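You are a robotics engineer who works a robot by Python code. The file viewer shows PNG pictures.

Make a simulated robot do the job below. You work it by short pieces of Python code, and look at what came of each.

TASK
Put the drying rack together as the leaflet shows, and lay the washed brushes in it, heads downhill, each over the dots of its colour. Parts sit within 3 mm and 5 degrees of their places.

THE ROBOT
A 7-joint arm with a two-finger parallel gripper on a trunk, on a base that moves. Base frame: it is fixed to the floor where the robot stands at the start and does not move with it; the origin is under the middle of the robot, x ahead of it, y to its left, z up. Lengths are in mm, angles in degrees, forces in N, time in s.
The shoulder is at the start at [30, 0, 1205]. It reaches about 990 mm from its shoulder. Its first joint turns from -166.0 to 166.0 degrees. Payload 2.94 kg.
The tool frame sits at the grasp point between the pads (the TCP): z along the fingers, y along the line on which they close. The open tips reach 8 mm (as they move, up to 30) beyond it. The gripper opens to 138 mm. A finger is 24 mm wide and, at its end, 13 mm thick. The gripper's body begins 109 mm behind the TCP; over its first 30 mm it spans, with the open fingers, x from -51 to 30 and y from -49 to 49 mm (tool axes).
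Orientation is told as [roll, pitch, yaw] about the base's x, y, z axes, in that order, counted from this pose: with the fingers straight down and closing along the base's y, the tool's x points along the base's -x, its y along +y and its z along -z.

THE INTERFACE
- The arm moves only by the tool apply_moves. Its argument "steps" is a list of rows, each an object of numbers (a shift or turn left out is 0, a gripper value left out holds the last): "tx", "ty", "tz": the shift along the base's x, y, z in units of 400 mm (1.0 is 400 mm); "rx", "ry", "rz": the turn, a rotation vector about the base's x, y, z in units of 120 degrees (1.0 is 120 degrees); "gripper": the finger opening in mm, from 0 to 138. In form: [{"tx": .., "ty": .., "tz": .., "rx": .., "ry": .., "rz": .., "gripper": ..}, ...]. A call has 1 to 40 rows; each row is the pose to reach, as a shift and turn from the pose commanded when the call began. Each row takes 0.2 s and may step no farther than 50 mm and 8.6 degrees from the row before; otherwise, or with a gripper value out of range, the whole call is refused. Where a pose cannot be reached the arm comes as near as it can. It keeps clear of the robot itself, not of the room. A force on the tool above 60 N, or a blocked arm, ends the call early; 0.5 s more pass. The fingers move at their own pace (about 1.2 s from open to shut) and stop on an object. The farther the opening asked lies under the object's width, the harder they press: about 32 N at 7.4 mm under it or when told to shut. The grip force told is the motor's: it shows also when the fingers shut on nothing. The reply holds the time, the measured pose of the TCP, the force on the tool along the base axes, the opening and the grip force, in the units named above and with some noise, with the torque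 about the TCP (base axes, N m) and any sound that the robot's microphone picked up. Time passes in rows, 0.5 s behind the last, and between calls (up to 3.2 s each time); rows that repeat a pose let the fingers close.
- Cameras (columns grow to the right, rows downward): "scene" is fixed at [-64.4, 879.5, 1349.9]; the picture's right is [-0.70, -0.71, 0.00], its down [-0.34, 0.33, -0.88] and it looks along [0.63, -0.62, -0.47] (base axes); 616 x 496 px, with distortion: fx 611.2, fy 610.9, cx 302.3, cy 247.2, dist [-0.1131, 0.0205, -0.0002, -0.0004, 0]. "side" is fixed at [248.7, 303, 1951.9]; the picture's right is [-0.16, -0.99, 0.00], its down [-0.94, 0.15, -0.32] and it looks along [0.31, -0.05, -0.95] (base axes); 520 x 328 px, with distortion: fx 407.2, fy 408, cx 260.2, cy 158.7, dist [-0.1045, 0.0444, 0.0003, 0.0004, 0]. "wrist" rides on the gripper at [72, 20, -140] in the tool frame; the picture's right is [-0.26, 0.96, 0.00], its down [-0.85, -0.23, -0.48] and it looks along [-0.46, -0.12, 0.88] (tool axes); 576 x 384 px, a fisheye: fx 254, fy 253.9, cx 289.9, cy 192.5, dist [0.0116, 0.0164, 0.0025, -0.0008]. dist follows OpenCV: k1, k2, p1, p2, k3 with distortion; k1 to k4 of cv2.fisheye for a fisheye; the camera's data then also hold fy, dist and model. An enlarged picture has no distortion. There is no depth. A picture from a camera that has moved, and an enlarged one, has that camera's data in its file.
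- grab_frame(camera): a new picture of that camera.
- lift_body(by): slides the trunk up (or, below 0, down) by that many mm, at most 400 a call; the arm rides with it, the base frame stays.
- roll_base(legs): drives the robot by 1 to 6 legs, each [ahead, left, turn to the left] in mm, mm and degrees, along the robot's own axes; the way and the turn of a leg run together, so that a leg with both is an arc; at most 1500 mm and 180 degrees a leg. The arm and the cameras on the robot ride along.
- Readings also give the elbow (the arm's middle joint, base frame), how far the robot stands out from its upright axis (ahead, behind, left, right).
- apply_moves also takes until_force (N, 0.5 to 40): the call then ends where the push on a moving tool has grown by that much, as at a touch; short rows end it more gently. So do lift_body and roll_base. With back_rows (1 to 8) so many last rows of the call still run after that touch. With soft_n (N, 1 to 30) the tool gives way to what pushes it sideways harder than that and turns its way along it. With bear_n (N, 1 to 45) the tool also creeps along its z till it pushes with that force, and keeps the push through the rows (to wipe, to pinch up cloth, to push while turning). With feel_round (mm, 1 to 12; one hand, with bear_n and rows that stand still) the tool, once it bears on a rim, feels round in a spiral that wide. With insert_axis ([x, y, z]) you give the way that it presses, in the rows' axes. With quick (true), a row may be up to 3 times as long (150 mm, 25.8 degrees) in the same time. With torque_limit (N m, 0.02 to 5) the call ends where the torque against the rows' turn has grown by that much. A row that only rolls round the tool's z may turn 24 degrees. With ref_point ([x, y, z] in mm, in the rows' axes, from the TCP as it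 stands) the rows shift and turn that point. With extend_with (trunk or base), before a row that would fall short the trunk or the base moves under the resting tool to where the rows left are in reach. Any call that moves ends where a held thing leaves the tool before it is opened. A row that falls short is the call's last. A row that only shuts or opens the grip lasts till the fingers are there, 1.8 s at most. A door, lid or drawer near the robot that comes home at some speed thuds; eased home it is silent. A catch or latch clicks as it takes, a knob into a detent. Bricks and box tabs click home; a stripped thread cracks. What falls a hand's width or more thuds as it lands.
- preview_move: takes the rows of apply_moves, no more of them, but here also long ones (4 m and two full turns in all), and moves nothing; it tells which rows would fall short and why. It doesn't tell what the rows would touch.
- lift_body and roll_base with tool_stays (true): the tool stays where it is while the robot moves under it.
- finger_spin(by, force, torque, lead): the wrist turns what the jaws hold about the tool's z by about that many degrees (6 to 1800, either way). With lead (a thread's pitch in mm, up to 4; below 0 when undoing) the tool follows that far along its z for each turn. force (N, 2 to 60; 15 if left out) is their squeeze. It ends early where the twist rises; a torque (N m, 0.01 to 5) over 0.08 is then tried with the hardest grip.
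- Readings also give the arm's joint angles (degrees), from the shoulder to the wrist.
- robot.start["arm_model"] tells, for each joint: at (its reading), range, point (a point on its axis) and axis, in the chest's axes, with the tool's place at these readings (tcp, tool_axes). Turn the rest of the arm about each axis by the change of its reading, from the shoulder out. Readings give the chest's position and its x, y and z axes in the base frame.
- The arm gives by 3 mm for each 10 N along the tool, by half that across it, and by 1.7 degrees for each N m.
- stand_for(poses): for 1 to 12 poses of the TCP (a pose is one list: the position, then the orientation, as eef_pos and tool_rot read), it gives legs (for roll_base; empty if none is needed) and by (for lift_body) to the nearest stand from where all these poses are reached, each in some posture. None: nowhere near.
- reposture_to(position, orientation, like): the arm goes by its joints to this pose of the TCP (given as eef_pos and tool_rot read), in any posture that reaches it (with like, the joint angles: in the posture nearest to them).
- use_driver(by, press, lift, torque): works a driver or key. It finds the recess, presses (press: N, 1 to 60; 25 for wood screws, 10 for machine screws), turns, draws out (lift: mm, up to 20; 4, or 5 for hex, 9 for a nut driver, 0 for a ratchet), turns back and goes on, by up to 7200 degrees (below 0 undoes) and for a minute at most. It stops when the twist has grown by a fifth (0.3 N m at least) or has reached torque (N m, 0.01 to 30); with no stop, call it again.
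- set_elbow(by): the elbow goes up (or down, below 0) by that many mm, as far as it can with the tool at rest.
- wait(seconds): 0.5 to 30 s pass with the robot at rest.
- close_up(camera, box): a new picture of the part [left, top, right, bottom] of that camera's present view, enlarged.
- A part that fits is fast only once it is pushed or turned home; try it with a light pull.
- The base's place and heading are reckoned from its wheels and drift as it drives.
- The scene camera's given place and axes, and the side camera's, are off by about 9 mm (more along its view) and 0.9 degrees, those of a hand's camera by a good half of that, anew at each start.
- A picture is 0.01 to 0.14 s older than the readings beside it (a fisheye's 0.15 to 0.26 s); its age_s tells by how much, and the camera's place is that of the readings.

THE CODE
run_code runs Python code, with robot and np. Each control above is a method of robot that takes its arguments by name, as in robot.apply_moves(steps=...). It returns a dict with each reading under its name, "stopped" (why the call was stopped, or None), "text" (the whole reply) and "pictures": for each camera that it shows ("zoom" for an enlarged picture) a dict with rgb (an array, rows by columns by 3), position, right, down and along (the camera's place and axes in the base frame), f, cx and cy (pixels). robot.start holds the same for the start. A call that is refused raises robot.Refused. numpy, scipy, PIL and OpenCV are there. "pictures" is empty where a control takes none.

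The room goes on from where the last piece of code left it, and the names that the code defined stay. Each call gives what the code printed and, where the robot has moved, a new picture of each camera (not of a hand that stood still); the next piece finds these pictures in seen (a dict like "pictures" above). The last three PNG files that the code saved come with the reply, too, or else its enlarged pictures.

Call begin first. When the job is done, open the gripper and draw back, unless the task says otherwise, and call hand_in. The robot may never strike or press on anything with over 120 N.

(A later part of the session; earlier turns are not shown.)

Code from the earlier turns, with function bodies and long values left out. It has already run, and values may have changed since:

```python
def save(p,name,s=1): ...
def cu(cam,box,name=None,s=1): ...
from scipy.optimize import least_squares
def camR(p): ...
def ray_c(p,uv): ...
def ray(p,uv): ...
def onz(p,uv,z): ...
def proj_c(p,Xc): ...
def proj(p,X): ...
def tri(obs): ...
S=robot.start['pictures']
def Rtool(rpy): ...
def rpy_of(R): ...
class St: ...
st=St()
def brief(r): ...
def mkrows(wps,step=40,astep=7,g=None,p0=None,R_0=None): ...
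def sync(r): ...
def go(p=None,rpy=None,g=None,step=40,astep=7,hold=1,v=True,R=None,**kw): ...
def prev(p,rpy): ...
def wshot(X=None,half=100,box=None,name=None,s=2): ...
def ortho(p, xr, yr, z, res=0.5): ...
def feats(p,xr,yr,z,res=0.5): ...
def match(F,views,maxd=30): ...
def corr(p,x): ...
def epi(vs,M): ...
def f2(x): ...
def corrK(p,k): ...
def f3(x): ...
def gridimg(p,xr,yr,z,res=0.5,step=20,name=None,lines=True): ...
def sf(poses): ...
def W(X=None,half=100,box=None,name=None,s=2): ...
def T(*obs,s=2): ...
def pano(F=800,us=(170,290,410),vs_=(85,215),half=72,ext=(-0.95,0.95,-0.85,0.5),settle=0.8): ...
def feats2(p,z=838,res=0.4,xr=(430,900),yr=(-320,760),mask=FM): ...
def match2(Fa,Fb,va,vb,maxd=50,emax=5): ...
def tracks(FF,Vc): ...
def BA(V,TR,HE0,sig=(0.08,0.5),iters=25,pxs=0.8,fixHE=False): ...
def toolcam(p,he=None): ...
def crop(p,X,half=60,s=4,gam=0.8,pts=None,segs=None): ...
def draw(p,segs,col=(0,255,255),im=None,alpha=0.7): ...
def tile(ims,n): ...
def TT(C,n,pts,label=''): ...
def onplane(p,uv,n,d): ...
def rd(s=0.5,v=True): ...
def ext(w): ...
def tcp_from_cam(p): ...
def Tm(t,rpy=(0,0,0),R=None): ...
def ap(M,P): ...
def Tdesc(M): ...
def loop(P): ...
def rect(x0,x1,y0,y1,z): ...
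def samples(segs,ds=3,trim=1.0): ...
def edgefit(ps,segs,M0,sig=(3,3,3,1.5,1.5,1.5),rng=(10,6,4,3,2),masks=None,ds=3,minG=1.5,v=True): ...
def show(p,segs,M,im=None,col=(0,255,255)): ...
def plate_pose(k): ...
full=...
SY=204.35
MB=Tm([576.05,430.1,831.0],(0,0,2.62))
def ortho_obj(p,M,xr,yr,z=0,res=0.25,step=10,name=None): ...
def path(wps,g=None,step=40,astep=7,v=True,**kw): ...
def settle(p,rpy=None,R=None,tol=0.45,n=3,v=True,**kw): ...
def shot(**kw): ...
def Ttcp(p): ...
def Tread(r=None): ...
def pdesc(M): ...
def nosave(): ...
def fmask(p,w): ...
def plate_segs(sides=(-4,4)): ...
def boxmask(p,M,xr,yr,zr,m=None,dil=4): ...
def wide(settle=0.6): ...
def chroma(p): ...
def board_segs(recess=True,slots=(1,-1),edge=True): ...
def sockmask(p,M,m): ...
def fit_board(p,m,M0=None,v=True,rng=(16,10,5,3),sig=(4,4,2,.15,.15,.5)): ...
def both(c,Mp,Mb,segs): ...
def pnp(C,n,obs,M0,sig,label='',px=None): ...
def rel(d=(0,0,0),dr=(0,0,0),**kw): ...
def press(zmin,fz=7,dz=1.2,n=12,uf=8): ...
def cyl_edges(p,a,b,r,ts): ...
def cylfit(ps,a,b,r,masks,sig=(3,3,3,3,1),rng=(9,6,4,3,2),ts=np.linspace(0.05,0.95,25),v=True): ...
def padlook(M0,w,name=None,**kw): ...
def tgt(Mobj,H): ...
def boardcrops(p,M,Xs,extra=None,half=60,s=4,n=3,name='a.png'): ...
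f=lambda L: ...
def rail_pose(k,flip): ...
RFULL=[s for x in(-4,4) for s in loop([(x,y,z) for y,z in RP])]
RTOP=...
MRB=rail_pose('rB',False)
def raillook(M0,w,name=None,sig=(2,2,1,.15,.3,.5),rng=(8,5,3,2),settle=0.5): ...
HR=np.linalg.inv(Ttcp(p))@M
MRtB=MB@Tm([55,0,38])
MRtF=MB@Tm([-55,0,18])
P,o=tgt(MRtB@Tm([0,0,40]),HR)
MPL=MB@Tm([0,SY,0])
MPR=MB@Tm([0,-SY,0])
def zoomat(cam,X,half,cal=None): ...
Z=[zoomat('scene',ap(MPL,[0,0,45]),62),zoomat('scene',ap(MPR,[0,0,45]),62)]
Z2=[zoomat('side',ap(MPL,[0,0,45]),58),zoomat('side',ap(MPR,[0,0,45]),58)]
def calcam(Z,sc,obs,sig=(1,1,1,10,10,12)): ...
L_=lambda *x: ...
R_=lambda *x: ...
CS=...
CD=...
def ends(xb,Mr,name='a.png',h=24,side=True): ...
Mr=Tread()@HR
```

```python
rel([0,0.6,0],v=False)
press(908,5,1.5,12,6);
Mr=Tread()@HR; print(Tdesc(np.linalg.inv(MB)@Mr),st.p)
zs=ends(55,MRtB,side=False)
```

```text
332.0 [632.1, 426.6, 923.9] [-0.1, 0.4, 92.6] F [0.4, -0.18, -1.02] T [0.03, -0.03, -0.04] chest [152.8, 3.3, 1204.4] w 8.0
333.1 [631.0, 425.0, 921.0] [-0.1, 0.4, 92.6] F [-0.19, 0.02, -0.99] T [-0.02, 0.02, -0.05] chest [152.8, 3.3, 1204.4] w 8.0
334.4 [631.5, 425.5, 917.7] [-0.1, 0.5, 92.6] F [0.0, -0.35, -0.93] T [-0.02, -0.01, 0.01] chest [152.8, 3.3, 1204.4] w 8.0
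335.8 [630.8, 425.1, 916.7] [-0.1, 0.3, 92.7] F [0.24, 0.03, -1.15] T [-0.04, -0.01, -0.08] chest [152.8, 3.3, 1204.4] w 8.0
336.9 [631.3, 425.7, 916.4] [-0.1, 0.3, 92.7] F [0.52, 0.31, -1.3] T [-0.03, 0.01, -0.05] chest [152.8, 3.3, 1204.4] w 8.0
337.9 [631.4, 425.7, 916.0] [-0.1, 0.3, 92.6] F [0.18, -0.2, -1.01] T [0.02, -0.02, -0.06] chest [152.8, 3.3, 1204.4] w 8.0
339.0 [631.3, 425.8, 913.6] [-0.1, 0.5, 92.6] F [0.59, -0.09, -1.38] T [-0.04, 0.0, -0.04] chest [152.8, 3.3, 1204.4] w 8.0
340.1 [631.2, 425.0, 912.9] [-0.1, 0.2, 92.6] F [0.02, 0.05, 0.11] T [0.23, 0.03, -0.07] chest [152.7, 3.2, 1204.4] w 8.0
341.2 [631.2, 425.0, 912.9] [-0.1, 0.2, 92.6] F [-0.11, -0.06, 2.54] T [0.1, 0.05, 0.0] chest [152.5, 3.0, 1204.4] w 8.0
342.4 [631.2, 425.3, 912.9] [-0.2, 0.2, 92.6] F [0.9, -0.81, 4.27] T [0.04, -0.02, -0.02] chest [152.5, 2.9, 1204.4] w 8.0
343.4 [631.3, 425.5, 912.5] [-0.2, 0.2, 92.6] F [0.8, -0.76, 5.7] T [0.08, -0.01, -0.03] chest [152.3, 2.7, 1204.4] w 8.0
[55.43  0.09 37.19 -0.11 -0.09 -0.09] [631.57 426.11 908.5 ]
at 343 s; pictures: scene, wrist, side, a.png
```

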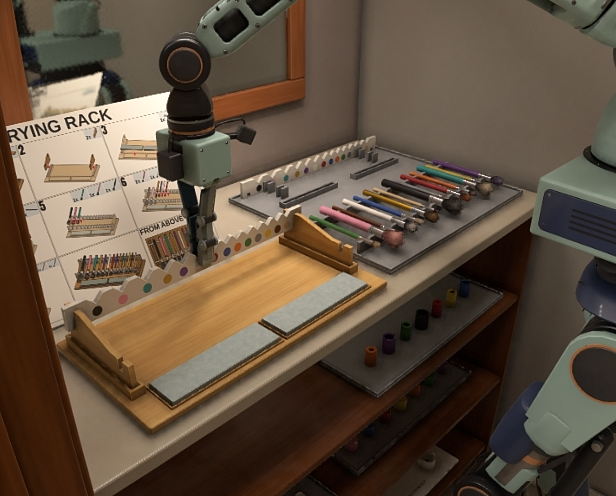

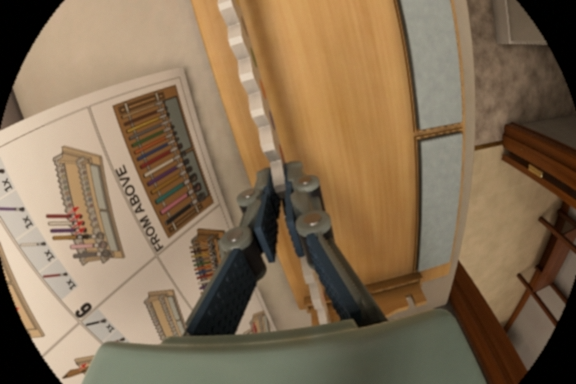

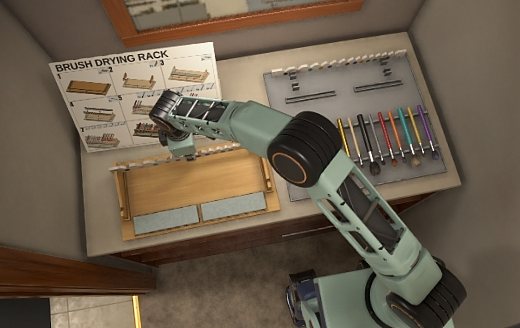

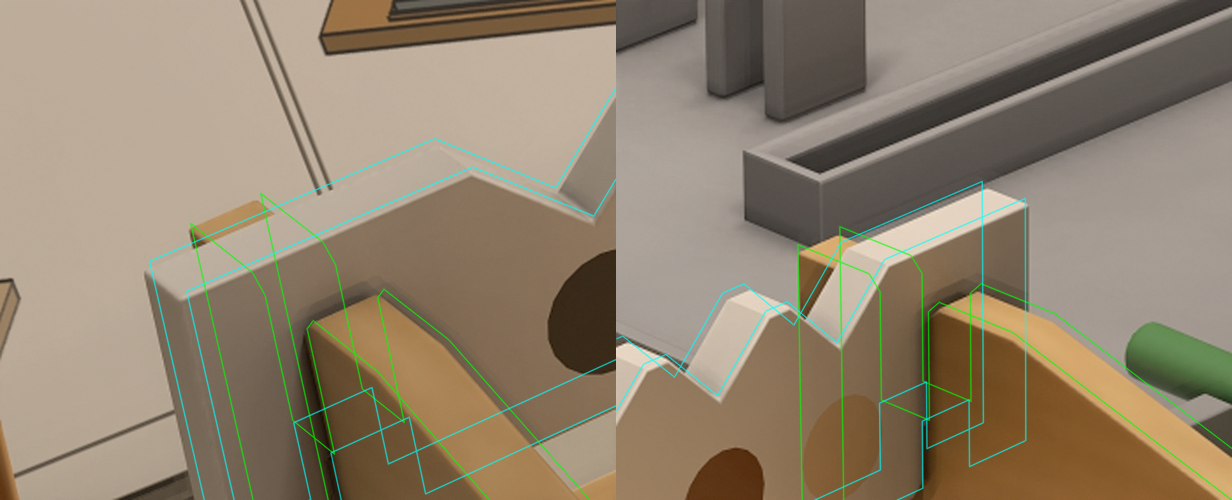

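```python
rel([0,0,3],v=False); go(g=22,hold=2); rel([0,0,70],step=12)
path([([600,200,1005],[0,0,60]),([640,30,1005],[0,0,-20]),([760,-55,990],[0,0,-88.3])],g=22)
Wm=shot(F=500,us=(400,500),vs_=(200,),half=75,ext=(0,1.8,-0.8,0.9))
zm=zoomat('scene',[957,-115,980],40,CS)
save(Wm,'a.png'); save(zm,'b.png')
```

```text
t=344.9 pos=[629.7, 426.3, 912.0] rot=[-0.2, 0.2, 92.6] F=[0.6, 0.5, 0.8] T=[-0.04, 0.0, 0.02] w=22.3 gf=0.0 q=[-35.2, 57.6, 14.3, 71.7, -15.5, 52.6, -39.8] | mean force: [0.8, -0.19, 0.36] | joints allow a turn about the tool's z of: [250.0, -150.0]
t=346.7 pos=[633.5, 425.6, 980.4] rot=[-0.2, 0.2, 92.6] F=[0.3, -0.1, -1.0] T=[0.01, 0.0, 0.0] w=22.3 gf=0.0 q=[-34.3, 51.7, 15.5, 70.7, -14.4, 59.4, -40.8] | joints allow a turn about the tool's z of: [250.0, -150.0]
t=352.8 pos=[759.2, -58.1, 988.6] rot=[-0.4, 0.1, -88.5] F=[0.2, -1.4, -0.3] T=[0.0, -0.01, 0.0] w=22.3 gf=0.0 q=[-10.9, 47.5, -27.2, 81.6, 23.8, 57.0, 66.9] | joints allow a turn about the tool's z of: [120.0, -290.0]
at 354 s; pictures: scene, wrist, side, a.png, b.png
```

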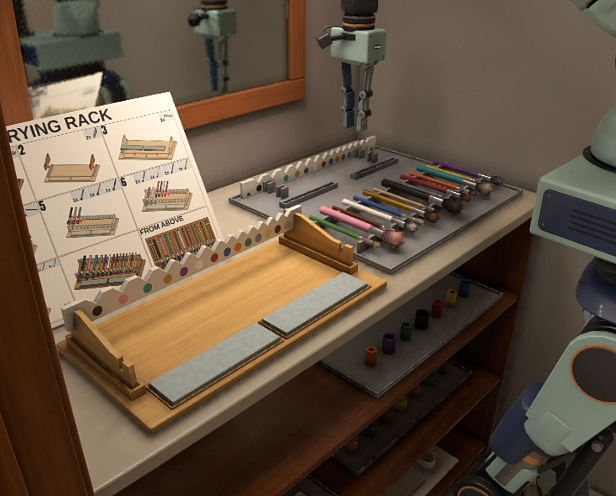

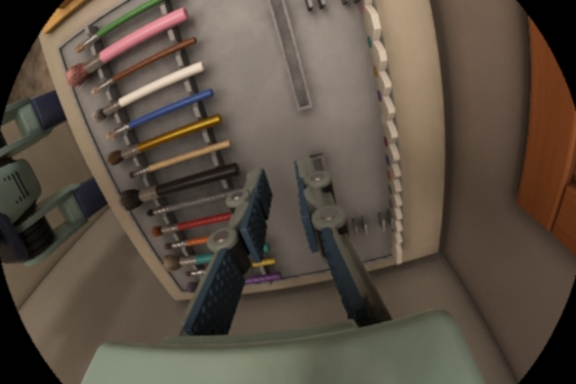

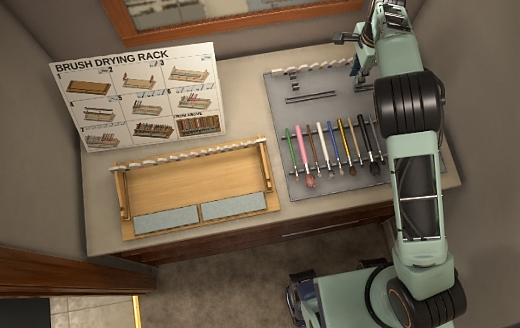

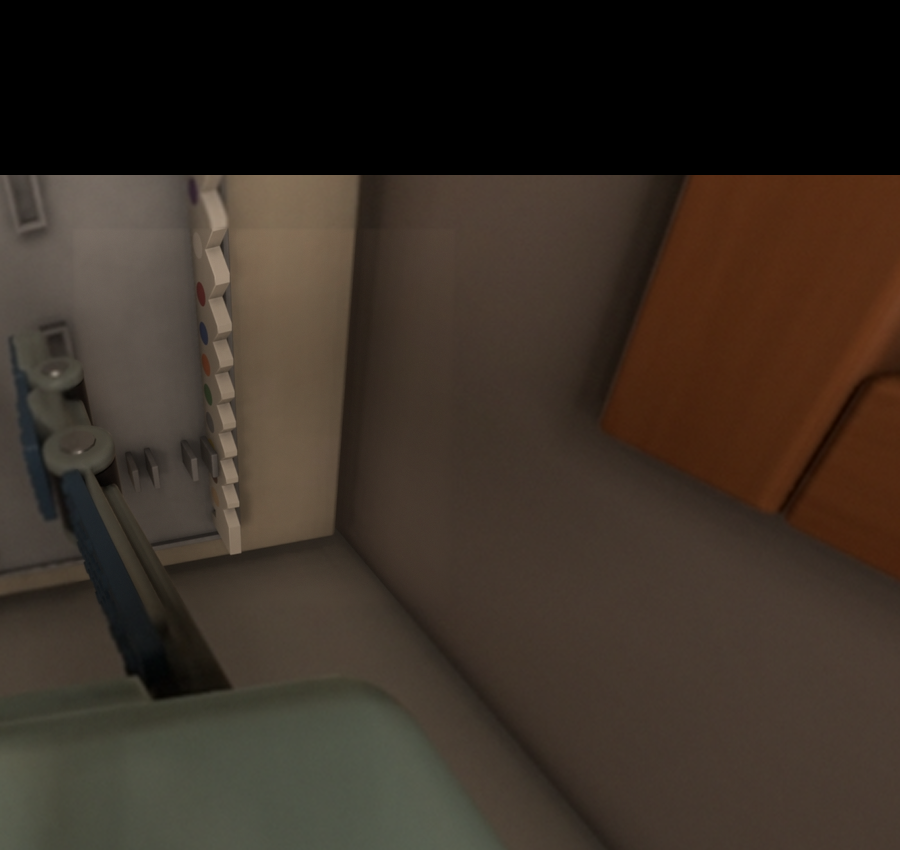

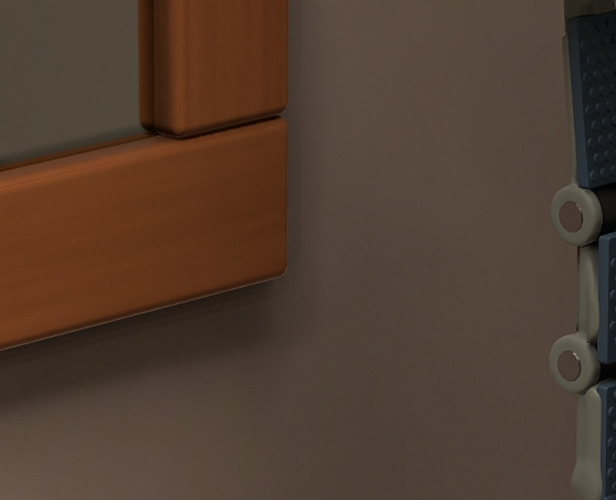

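```python
Xf,e=tri([(Wm,(601,428)),(zm,(287,274))]); print(Xf,e); assert Xf[0]>950
go([845,-68,950],[0,0,-88.3],step=25)
r=go([880,-69,915],[0,0,-88.3],step=6,until_force=3); assert not r['stopped']
M,E,p=raillook(MRB,22)
r=rel(M[:3,:3]@np.array([0-E[0],-7-E[1],-(E[2]-73)]),[0,0,-90-E[5]],step=5,until_force=3)
M,E,p=raillook(M,22,'a.png')
```

```text
[ 978.95 -127.16  967.06] [0.23 0.23]
t=354.8 pos=[846.1, -70.8, 948.4] rot=[0.0, 0.0, -88.3] F=[0.5, -1.0, 0.8] T=[0.01, 0.0, -0.03] w=22.3 gf=0.0 q=[-4.2, 64.9, -25.4, 52.7, 24.9, 66.8, 71.0] | joints allow a turn about the tool's z of: [110.0, -270.0]
t=357.2 pos=[879.0, -71.8, 914.2] rot=[0.1, 0.0, -88.3] F=[-0.4, 0.8, -0.6] T=[0.03, -0.02, -0.05] w=22.3 gf=0.1 q=[-0.5, 76.6, -24.7, 33.3, 25.2, 73.0, 75.1] | joints allow a turn about the tool's z of: [100.0, -260.0]
fit d [ 0.57 -1.76  1.26 -0.02  0.02 -0.01] n 247 med px 0.27 inl 0.96
tcp in rail [ -1.89  -7.13  90.03   0.12  -0.06 -89.92]
t=358.9 pos=[882.1, -71.8, 897.3] rot=[0.1, 0.0, -88.3] F=[0.0, -1.1, -0.1] T=[-0.02, 0.01, 0.0] w=22.3 gf=0.0 q=[-0.1, 78.9, -24.5, 31.4, 25.2, 72.5, 75.6] | joints allow a turn about the tool's z of: [100.0, -260.0]
fit d [-0.9   0.42 -0.81 -0.02 -0.05  0.07] n 252 med px 0.32 inl 0.96
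tcp in rail [ -0.02  -6.84  73.13   0.14   0.02 -89.94]
at 359 s; pictures: scene, wrist, side, a.png
```

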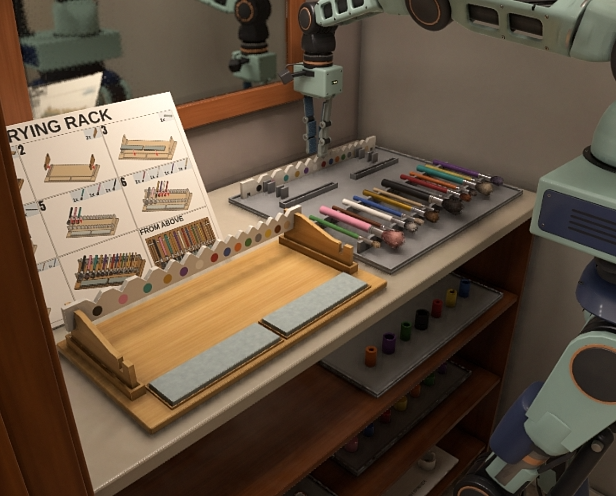

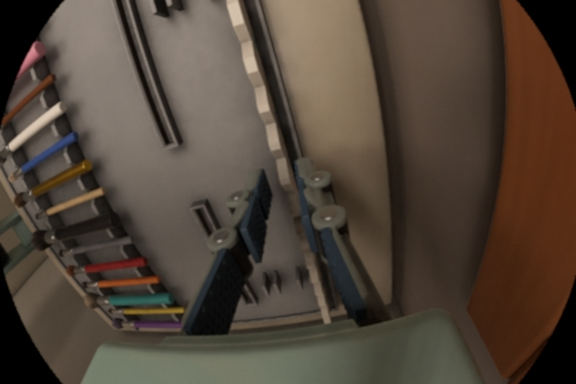

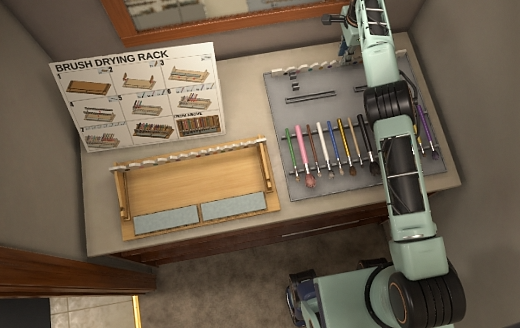

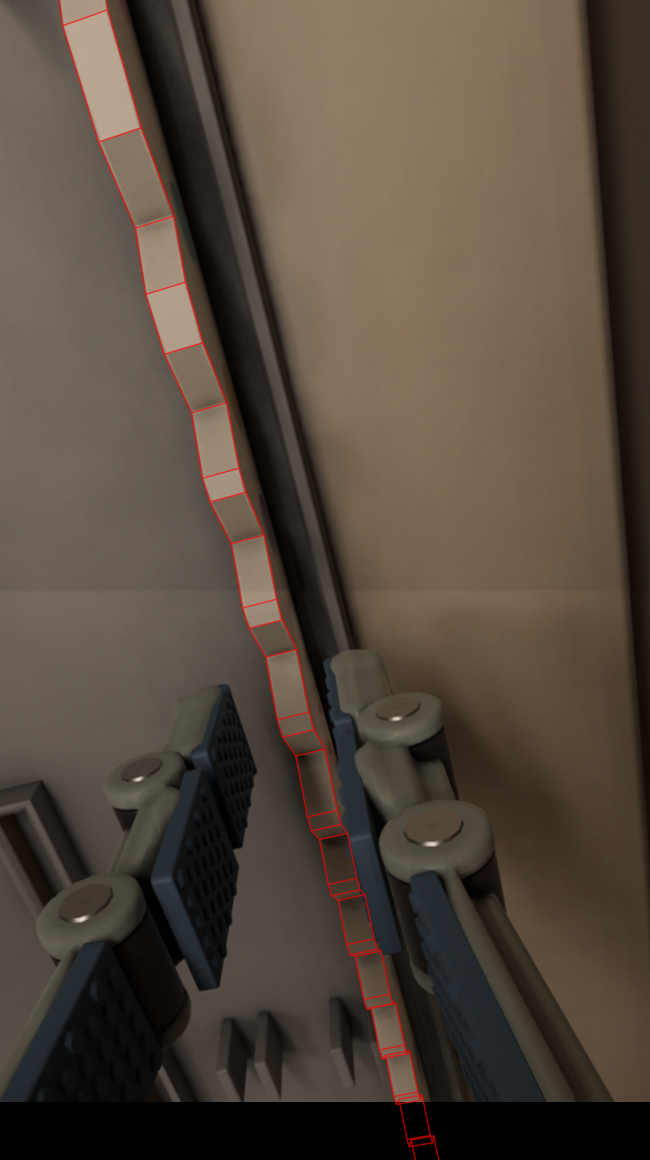

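```python
r=rel([0,0,-28.5],step=2.5,until_force=2.5); assert not r['stopped']
M,E,p=raillook(M,22)
if abs(E[0])>0.8: rel(M[:3,:3]@np.array([-E[0],0,0])); M,E,p=raillook(M,22)
assert abs(E[0])<1.6
HR=np.linalg.inv(Tm([0,E[1],E[2]],R=Rtool([0,0,-90])))
go(g=13,v=False); r=go(g=0,hold=3); rd()
r=rel([0,0,6],step=1.5,until_force=6); rd()
r=rel([0,0,40],step=4,until_force=5); rd()
M,E,p=raillook(lambda Tt:Tt@HR,8,'a.png',sig=(.5,1,1,1,.3,.5)); HR=np.linalg.inv(Ttcp(p))@M
cu('scene',[220,90,410,230],'b.png',1.2);
```

```text
t=362.2 pos=[881.9, -69.7, 867.2] rot=[0.1, 0.0, -88.3] F=[-0.1, 0.0, -0.3] T=[-0.02, 0.02, -0.01] w=22.3 gf=0.1 q=[0.5, 82.4, -24.1, 28.5, 25.3, 71.5, 76.2] | joints allow a turn about the tool's z of: [100.0, -260.0]
fit d [ 0.99  0.1  -0.37  0.03 -0.04 -0.02] n 252 med px 0.41 inl 0.92
tcp in rail [  0.97  -6.02  44.36  -0.     0.05 -89.96]
t=363.2 pos=[880.6, -68.9, 868.0] rot=[0.2, 0.0, -88.3] F=[-0.5, 0.1, -0.6] T=[-0.02, 0.01, -0.02] w=22.3 gf=0.0 q=[0.2, 81.7, -24.1, 30.1, 25.3, 70.8, 75.8] | joints allow a turn about the tool's z of: [100.0, -260.0]
fit d [-0.35  0.04 -0.36 -0.   -0.03 -0.09] n 242 med px 0.41 inl 0.93
tcp in rail [ -0.4   -5.9   44.69  -0.03  -0.07 -89.92]
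t=365.9 pos=[881.1, -70.0, 867.8] rot=[0.2, 0.0, -88.3] F=[1.3, 1.1, 0.7] T=[0.02, -0.06, 0.0] w=7.9 gf=31.8 q=[0.2, 81.8, -24.1, 30.0, 25.3, 70.7, 75.9] | mean force: [1.06, 0.17, -0.04] | joints allow a turn about the tool's z of: [100.0, -260.0]
366.4 [881.1, -70.0, 867.8] [0.2, 0.0, -88.3] F [1.94, 0.49, 0.33] T [0.03, -0.05, -0.01] chest [152.9, 3.2, 1204.4] w 7.9
t=368.6 pos=[882.0, -68.8, 874.7] rot=[0.2, 0.1, -88.3] F=[0.6, -1.0, -0.7] T=[-0.07, -0.06, -0.04] w=7.9 gf=31.9 q=[-0.1, 80.8, -24.1, 30.9, 25.2, 70.8, 75.8] | joints allow a turn about the tool's z of: [100.0, -260.0]
369.1 [880.9, -69.0, 874.0] [0.1, 0.1, -88.3] F [0.82, 0.19, -1.0] T [0.01, 0.0, 0.02] chest [152.8, 3.2, 1204.4] w 7.9
t=371.6 pos=[879.6, -69.5, 915.7] rot=[0.1, 0.1, -88.3] F=[-0.1, 0.3, -1.3] T=[-0.01, -0.04, 0.04] w=7.9 gf=31.7 q=[-0.3, 76.9, -24.2, 32.3, 24.6, 73.4, 75.6] | joints allow a turn about the tool's z of: [100.0, -260.0]
372.1 [879.6, -69.4, 915.5] [0.1, 0.1, -88.3] F [-0.14, 0.55, -1.07] T [-0.03, 0.0, -0.01] chest [152.8, 3.2, 1204.4] w 7.9
fit d [-0.28  0.18  0.25  0.09 -0.07 -0.06] n 167 med px 0.43 inl 0.93
tcp in rail [  0.34  -6.02  44.44  -0.07  -0.09 -89.94]
at 373 s; pictures: scene, wrist, side, a.png, b.png
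```

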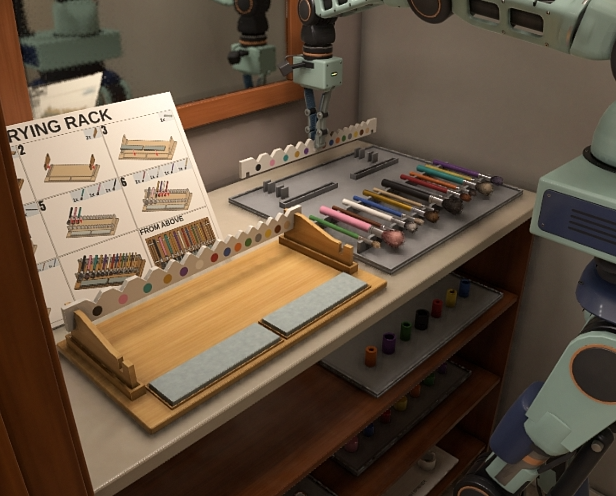

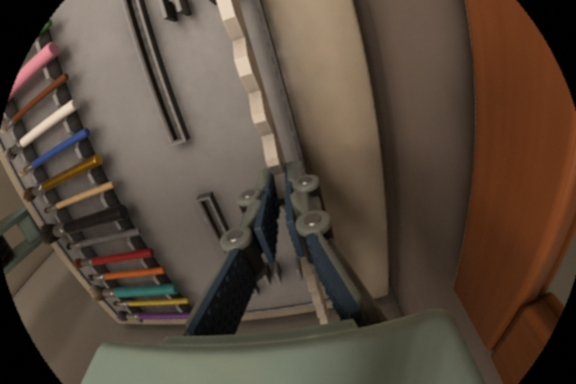

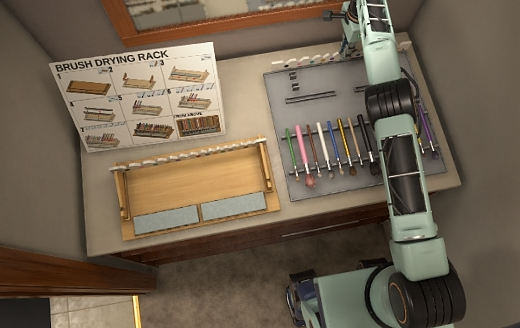

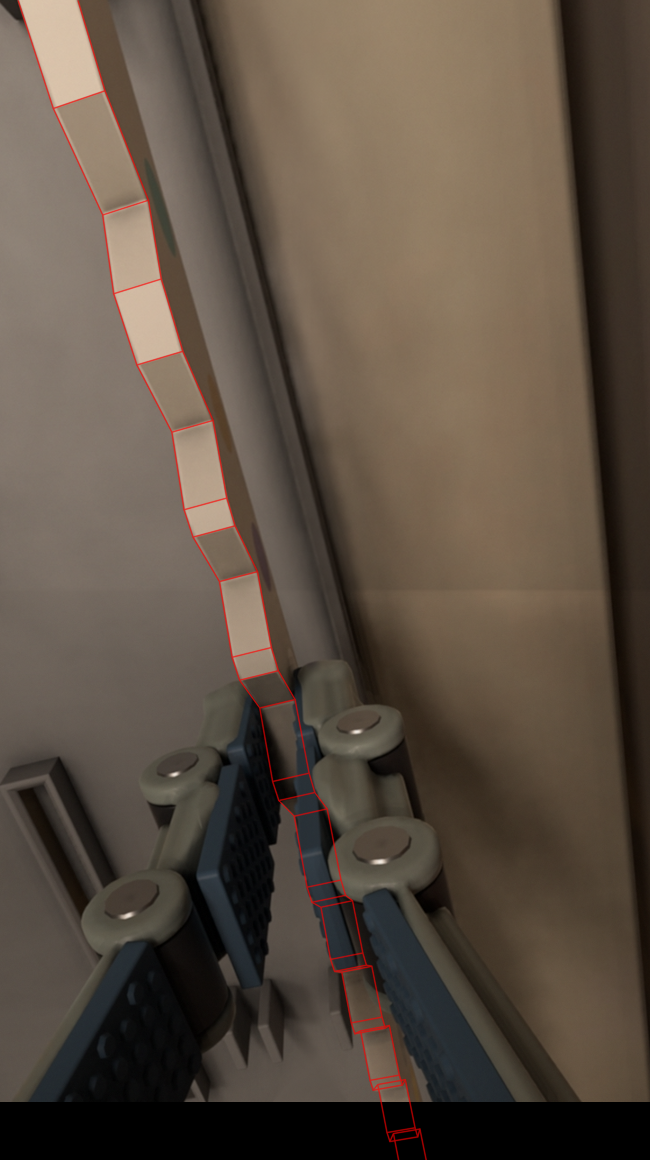

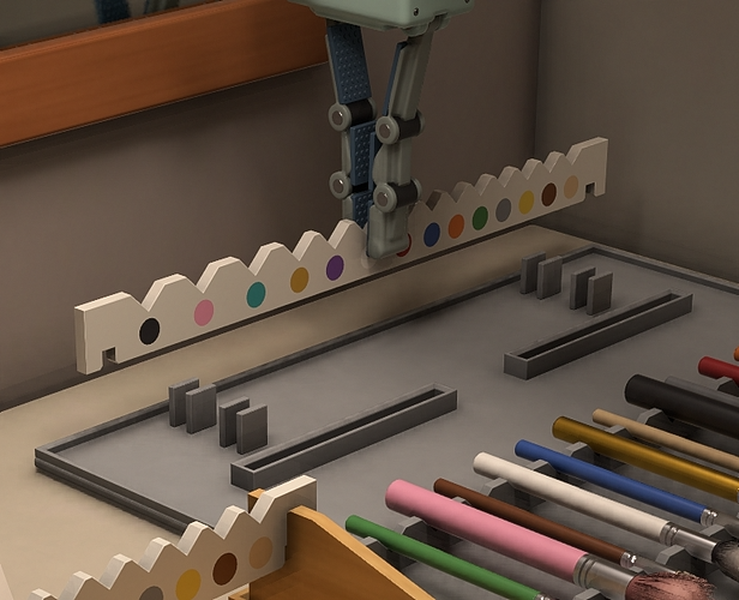

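```python
P,o=tgt(MRtF@Tm([0,0,36]),HR); print(P,o)
path([([820,-55,965],[0,0,-88.3]),([600,-20,1000],[0,0,-88]),([540,200,1000],o),([P[0],P[1],995],o)],step=25)
r=go(P,o,step=8,until_force=3); rd(0.8)
Mr=Tread()@HR; print(Tdesc(np.linalg.inv(MB)@Mr))
zs=ends(-55,Mr)
```

```text
[521.73 421.59 929.44] [ -0.07  -0.09 -87.32]
t=379.8 pos=[522.2, 422.2, 993.9] rot=[0.2, 0.1, -87.5] F=[0.0, -0.5, -1.0] T=[-0.02, -0.02, -0.02] w=7.9 gf=31.7 q=[-66.7, 39.9, -22.3, 92.4, 18.2, 51.1, 125.3] | joints allow a turn about the tool's z of: [70.0, -350.0]
t=382.8 pos=[521.4, 421.2, 929.5] rot=[0.2, 0.1, -87.5] F=[0.1, 0.4, -1.4] T=[0.0, 0.01, 0.01] w=7.9 gf=31.9 q=[-66.1, 46.4, -21.3, 93.3, 22.1, 44.3, 122.5] | joints allow a turn about the tool's z of: [70.0, -350.0]
383.6 [521.3, 421.1, 929.5] [0.2, 0.1, -87.5] F [-0.09, -0.15, -1.21] T [-0.02, -0.01, 0.0] chest [152.1, 2.8, 1203.9] w 7.9
[-55.22  -0.32  54.08   0.19  -0.27  -0.18]
at 384 s; pictures: scene, wrist, side, a.png
```

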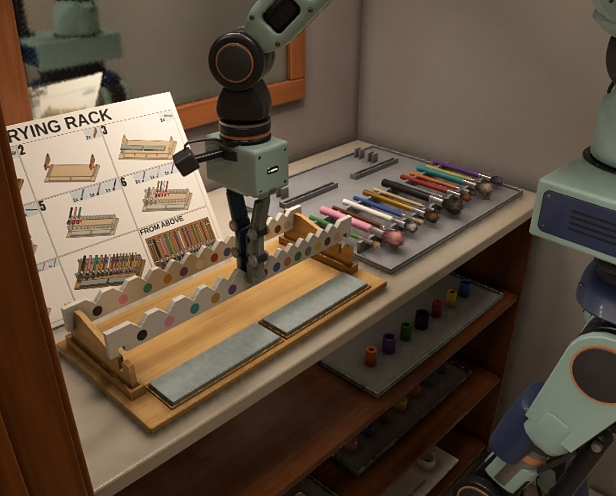

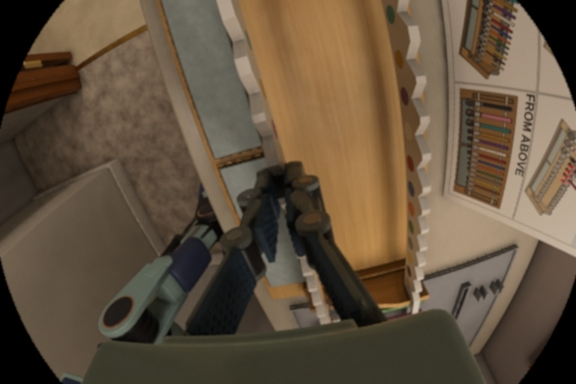

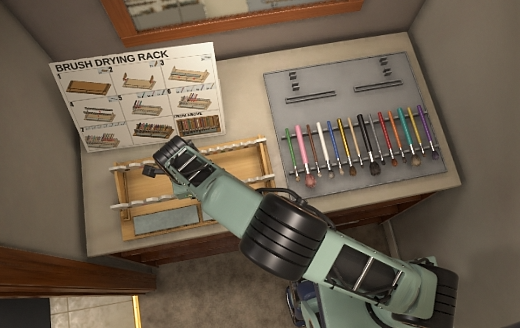

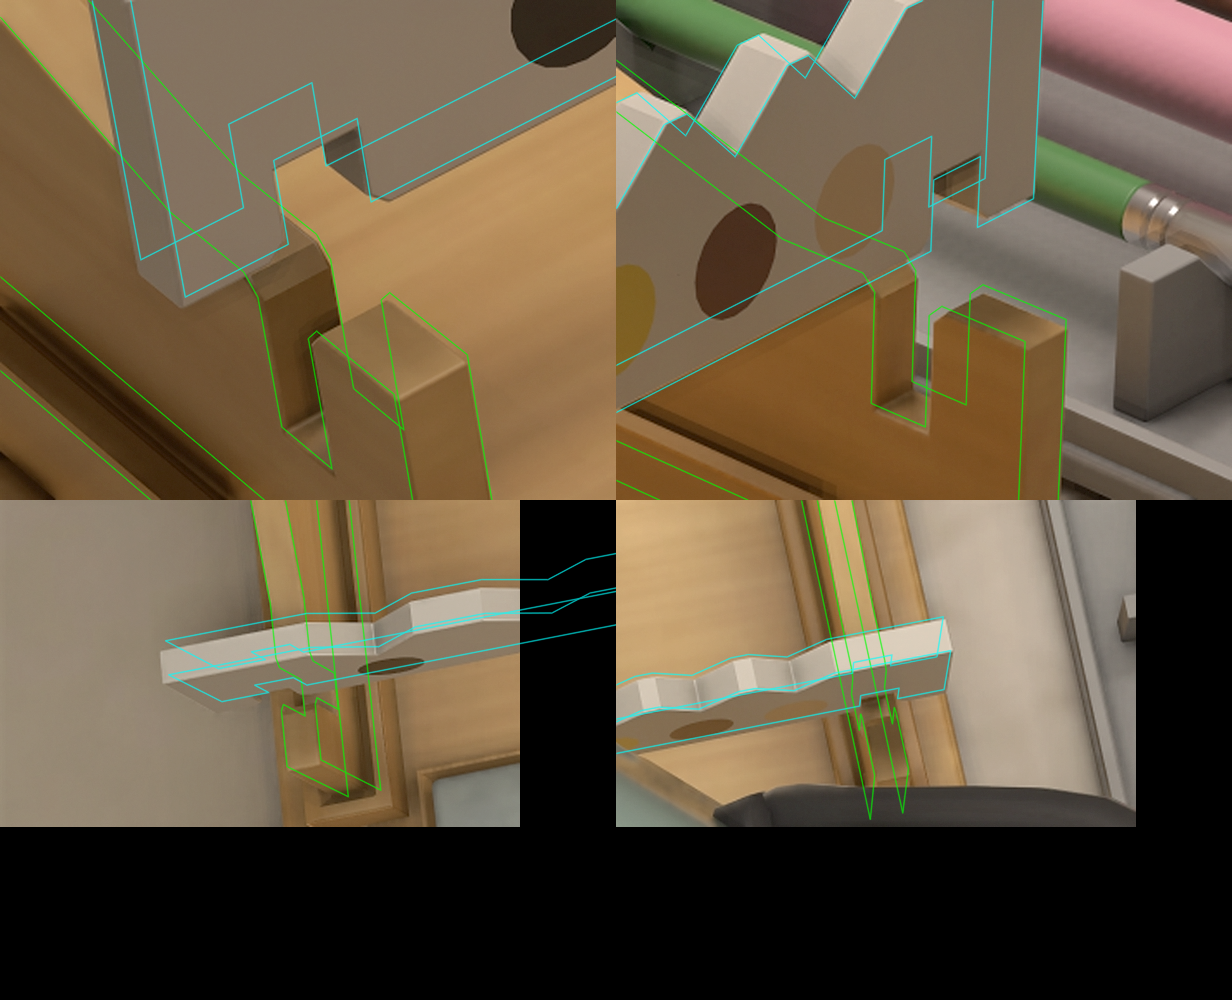

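```python
rel([1.1,-0.2,-5],[0,0,-0.05],step=2,until_force=3,v=False); rd()
r=press(906,2.5,2.5,8,4)
if r['mean force'][2]<2.5: r=press(888,5,1.5,13,6)
Mr=Tread()@HR; print(Tdesc(np.linalg.inv(MB)@Mr),st.p)
zs=ends(-55,MRtF,side=False)
```

```text
385.3 [520.7, 420.6, 924.8] [0.2, 0.1, -87.5] F [-0.15, 0.26, -1.38] T [-0.01, -0.03, -0.01] chest [152.1, 2.8, 1203.9] w 7.9
386.4 [520.9, 420.6, 921.2] [0.2, 0.1, -87.5] F [0.09, -0.1, -1.15] T [-0.03, 0.04, -0.04] chest [152.1, 2.8, 1203.9] w 7.9
387.6 [521.5, 420.2, 918.2] [0.2, 0.1, -87.5] F [0.34, -0.48, -1.0] T [-0.01, -0.01, 0.0] chest [152.1, 2.8, 1203.9] w 7.9
388.7 [522.0, 420.8, 915.4] [0.2, 0.1, -87.5] F [-0.07, 0.1, -0.95] T [0.02, -0.01, 0.01] chest [152.1, 2.8, 1203.9] w 7.9
389.7 [522.7, 420.9, 914.4] [0.2, 0.1, -87.5] F [0.19, 0.1, -1.18] T [0.03, 0.0, -0.03] chest [152.1, 2.8, 1203.9] w 7.9
390.8 [523.2, 421.6, 910.9] [0.2, 0.1, -87.5] F [0.08, -0.23, -0.93] T [-0.02, 0.02, -0.04] chest [152.1, 2.8, 1203.9] w 7.9
392.4 [522.5, 421.4, 907.7] [0.1, 0.0, -87.5] F [-0.13, 0.11, -0.42] T [-0.01, -0.01, -0.02] chest [152.1, 2.9, 1203.9] w 7.9
393.6 [522.1, 420.9, 907.0] [0.2, 0.1, -87.5] F [-0.14, -0.12, -0.91] T [0.0, 0.02, 0.01] chest [152.1, 2.8, 1203.9] w 7.9
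394.7 [521.5, 422.2, 903.6] [0.2, 0.1, -87.5] F [0.13, 0.04, -1.46] T [-0.03, -0.01, -0.03] chest [152.1, 2.8, 1203.9] w 7.9
395.8 [521.9, 420.4, 900.4] [0.2, 0.1, -87.5] F [-0.09, 0.18, -1.11] T [-0.01, 0.03, -0.01] chest [152.0, 2.8, 1203.9] w 7.9
397.1 [522.0, 421.8, 901.2] [0.2, 0.1, -87.5] F [0.12, -0.4, -1.45] T [0.02, 0.03, 0.03] chest [152.1, 2.8, 1203.9] w 7.9
398.1 [522.3, 421.0, 899.5] [0.2, 0.1, -87.5] F [-0.03, -0.22, -1.15] T [0.0, 0.01, -0.01] chest [152.0, 2.8, 1203.9] w 7.9
399.4 [521.9, 421.0, 897.9] [0.2, 0.1, -87.5] F [-0.42, -0.44, -1.12] T [-0.01, -0.04, 0.01] chest [152.1, 2.8, 1203.9] w 7.9
400.5 [522.6, 421.2, 896.0] [0.2, 0.1, -87.5] F [0.0, 0.25, -1.06] T [-0.01, 0.0, 0.02] chest [152.1, 2.8, 1203.9] w 7.9
401.5 [522.6, 421.2, 895.6] [0.2, 0.1, -87.5] F [-0.21, -0.08, -0.94] T [-0.02, 0.02, -0.01] chest [152.0, 2.8, 1203.9] w 7.9
402.8 [522.0, 420.5, 894.9] [0.2, 0.1, -87.5] F [0.27, 0.46, -1.22] T [-0.01, 0.01, 0.0] chest [152.1, 2.8, 1203.9] w 7.9
404.1 [521.8, 421.6, 893.0] [0.2, 0.0, -87.5] F [0.03, 0.6, -0.17] T [-0.05, 0.02, -0.06] chest [152.0, 2.8, 1203.9] w 7.9
405.2 [521.9, 421.6, 892.9] [0.1, 0.0, -87.5] F [-1.95, 0.95, 4.48] T [-0.09, 0.03, 0.01] chest [151.6, 2.6, 1203.9] w 7.9
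406.4 [521.8, 421.6, 892.9] [0.2, 0.0, -87.5] F [-1.34, -0.43, 6.55] T [-0.11, 0.06, 0.05] chest [151.6, 2.3, 1203.9] w 7.9
[-54.69   0.07  17.47   0.09  -0.27  -0.18] [522.83 421.39 889.44]
at 406 s; pictures: scene, wrist, side, a.png
```

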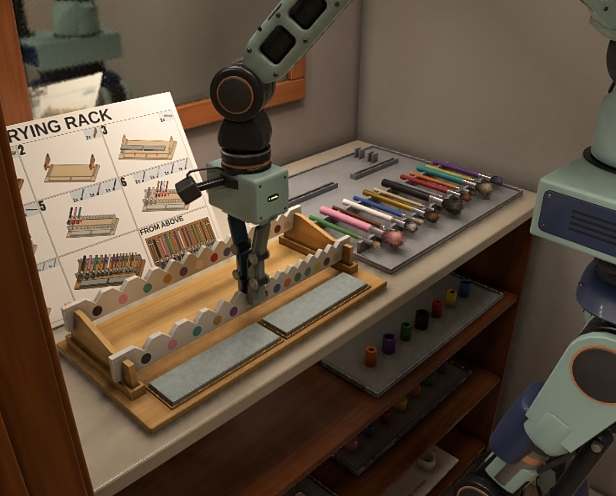

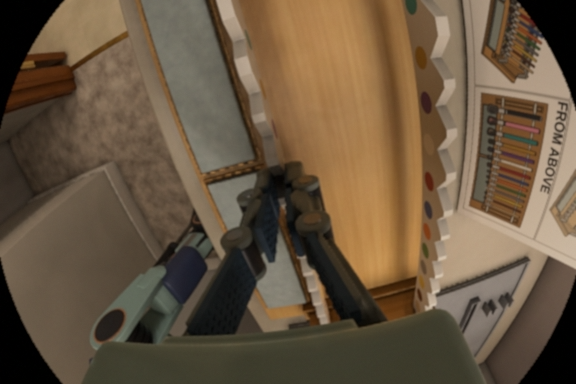

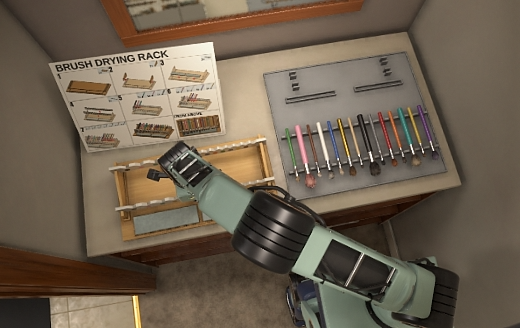

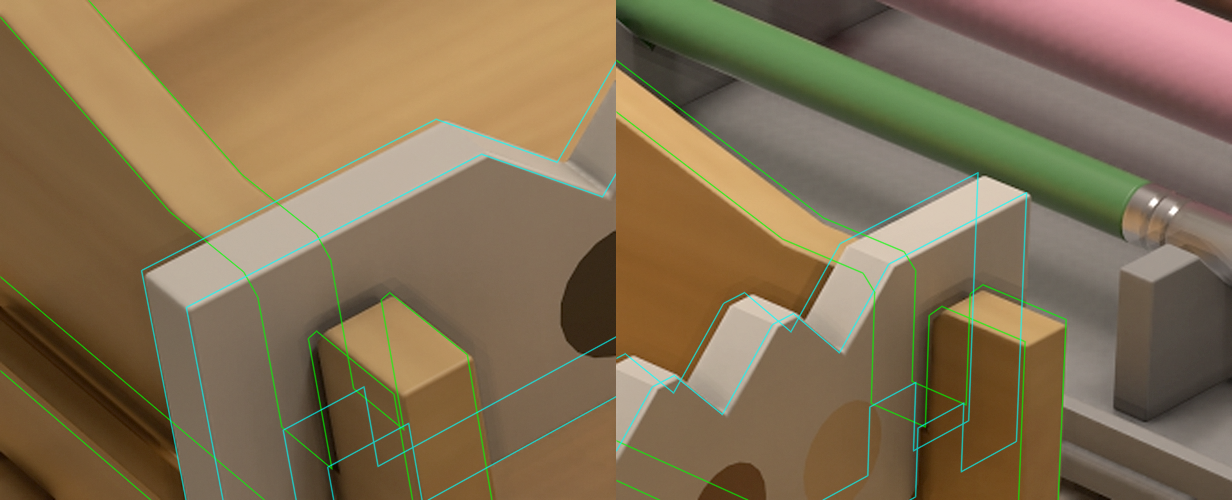

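```python
rel([0,0,3],v=False); go(g=22,hold=2); rel([0,0,90],step=12)
path([([560,200,1010],[0,0,-40]),([560,50,1020],[0,0,0])],g=100)
r=robot.roll_base(legs=[[-8,150,0]]); print(brief(r),r['robot x, y, heading']); sync(r)
RACK=[ap(Tm([55,0,38]),s) for s in RTOP]+[ap(Tm([-55,0,18]),s) for s in RTOP]
U=[]
for P,o in [([560,320,1000],[0,-8,2]),([550,520,1000],[0,-8,2]),([600,50,990],[0,0,2]),([600,-130,990],[0,0,2])]:
    go(P,o,v=False); U.append(shot())
for p in U[:2]:
    M=edgefit(p,RACK,MB,sig=(3,3,1.5,.15,.15,.5),masks=[fmask(p,100)],rng=(12,8,5,3,2),ds=2); print(Tdesc(M),Ttcp(p)[:3,3]-p['eef'])
save(show(U[1],RACK,M,col=(255,0,0)),'a.png')
```

```text
t=407.8 pos=[522.4, 421.2, 891.7] rot=[0.1, 0.0, -87.5] F=[0.2, -0.1, 0.6] T=[0.0, -0.03, -0.01] w=22.6 gf=0.1 q=[-64.7, 50.6, -19.7, 92.6, 23.5, 40.8, 121.3] | mean force: [-0.74, -0.34, 0.48] | joints allow a turn about the tool's z of: [70.0, -350.0]
t=409.9 pos=[521.4, 419.4, 983.3] rot=[0.1, 0.0, -87.5] F=[-0.3, 0.1, -0.8] T=[-0.04, 0.02, -0.03] w=22.6 gf=0.2 q=[-67.2, 41.1, -23.4, 93.0, 19.8, 50.0, 123.8] | joints allow a turn about the tool's z of: [70.0, -350.0]
t=413.1 pos=[558.0, 49.4, 1019.6] rot=[0.2, 0.1, 0.1] F=[0.4, 0.4, 0.0] T=[0.03, 0.04, -0.02] w=99.7 gf=0.1 q=[-17.0, 16.2, -11.5, 125.0, 5.4, 39.3, 2.0] | joints allow a turn about the tool's z of: [220.0, -240.0]
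t=415.2 pos=[550.7, 201.9, 1020.0] rot=[0.1, -0.2, 0.0] F=[-0.6, 0.1, 0.9] T=[0.0, 0.01, -0.01] w=100.4 gf=0.1 q=[-17.3, 16.2, -11.6, 125.0, 5.1, 39.3, 2.5] [143.5, 152.4, 0.5]
fit d [ 1.46 -1.64 -1.4   0.14  0.49  0.03] n 941 med px 0.35 inl 0.83
[577.58 428.53 829.6    0.14   0.49   2.65] [ 0.39  0.59 -0.21]
fit d [ 0.83 -2.42 -0.82 -0.23  0.47 -0.07] n 985 med px 0.34 inl 0.83
[576.99 427.72 830.18  -0.23   0.47   2.55] [-0.41  0.95  0.41]
at 426 s; pictures: scene, wrist, side, a.png
```

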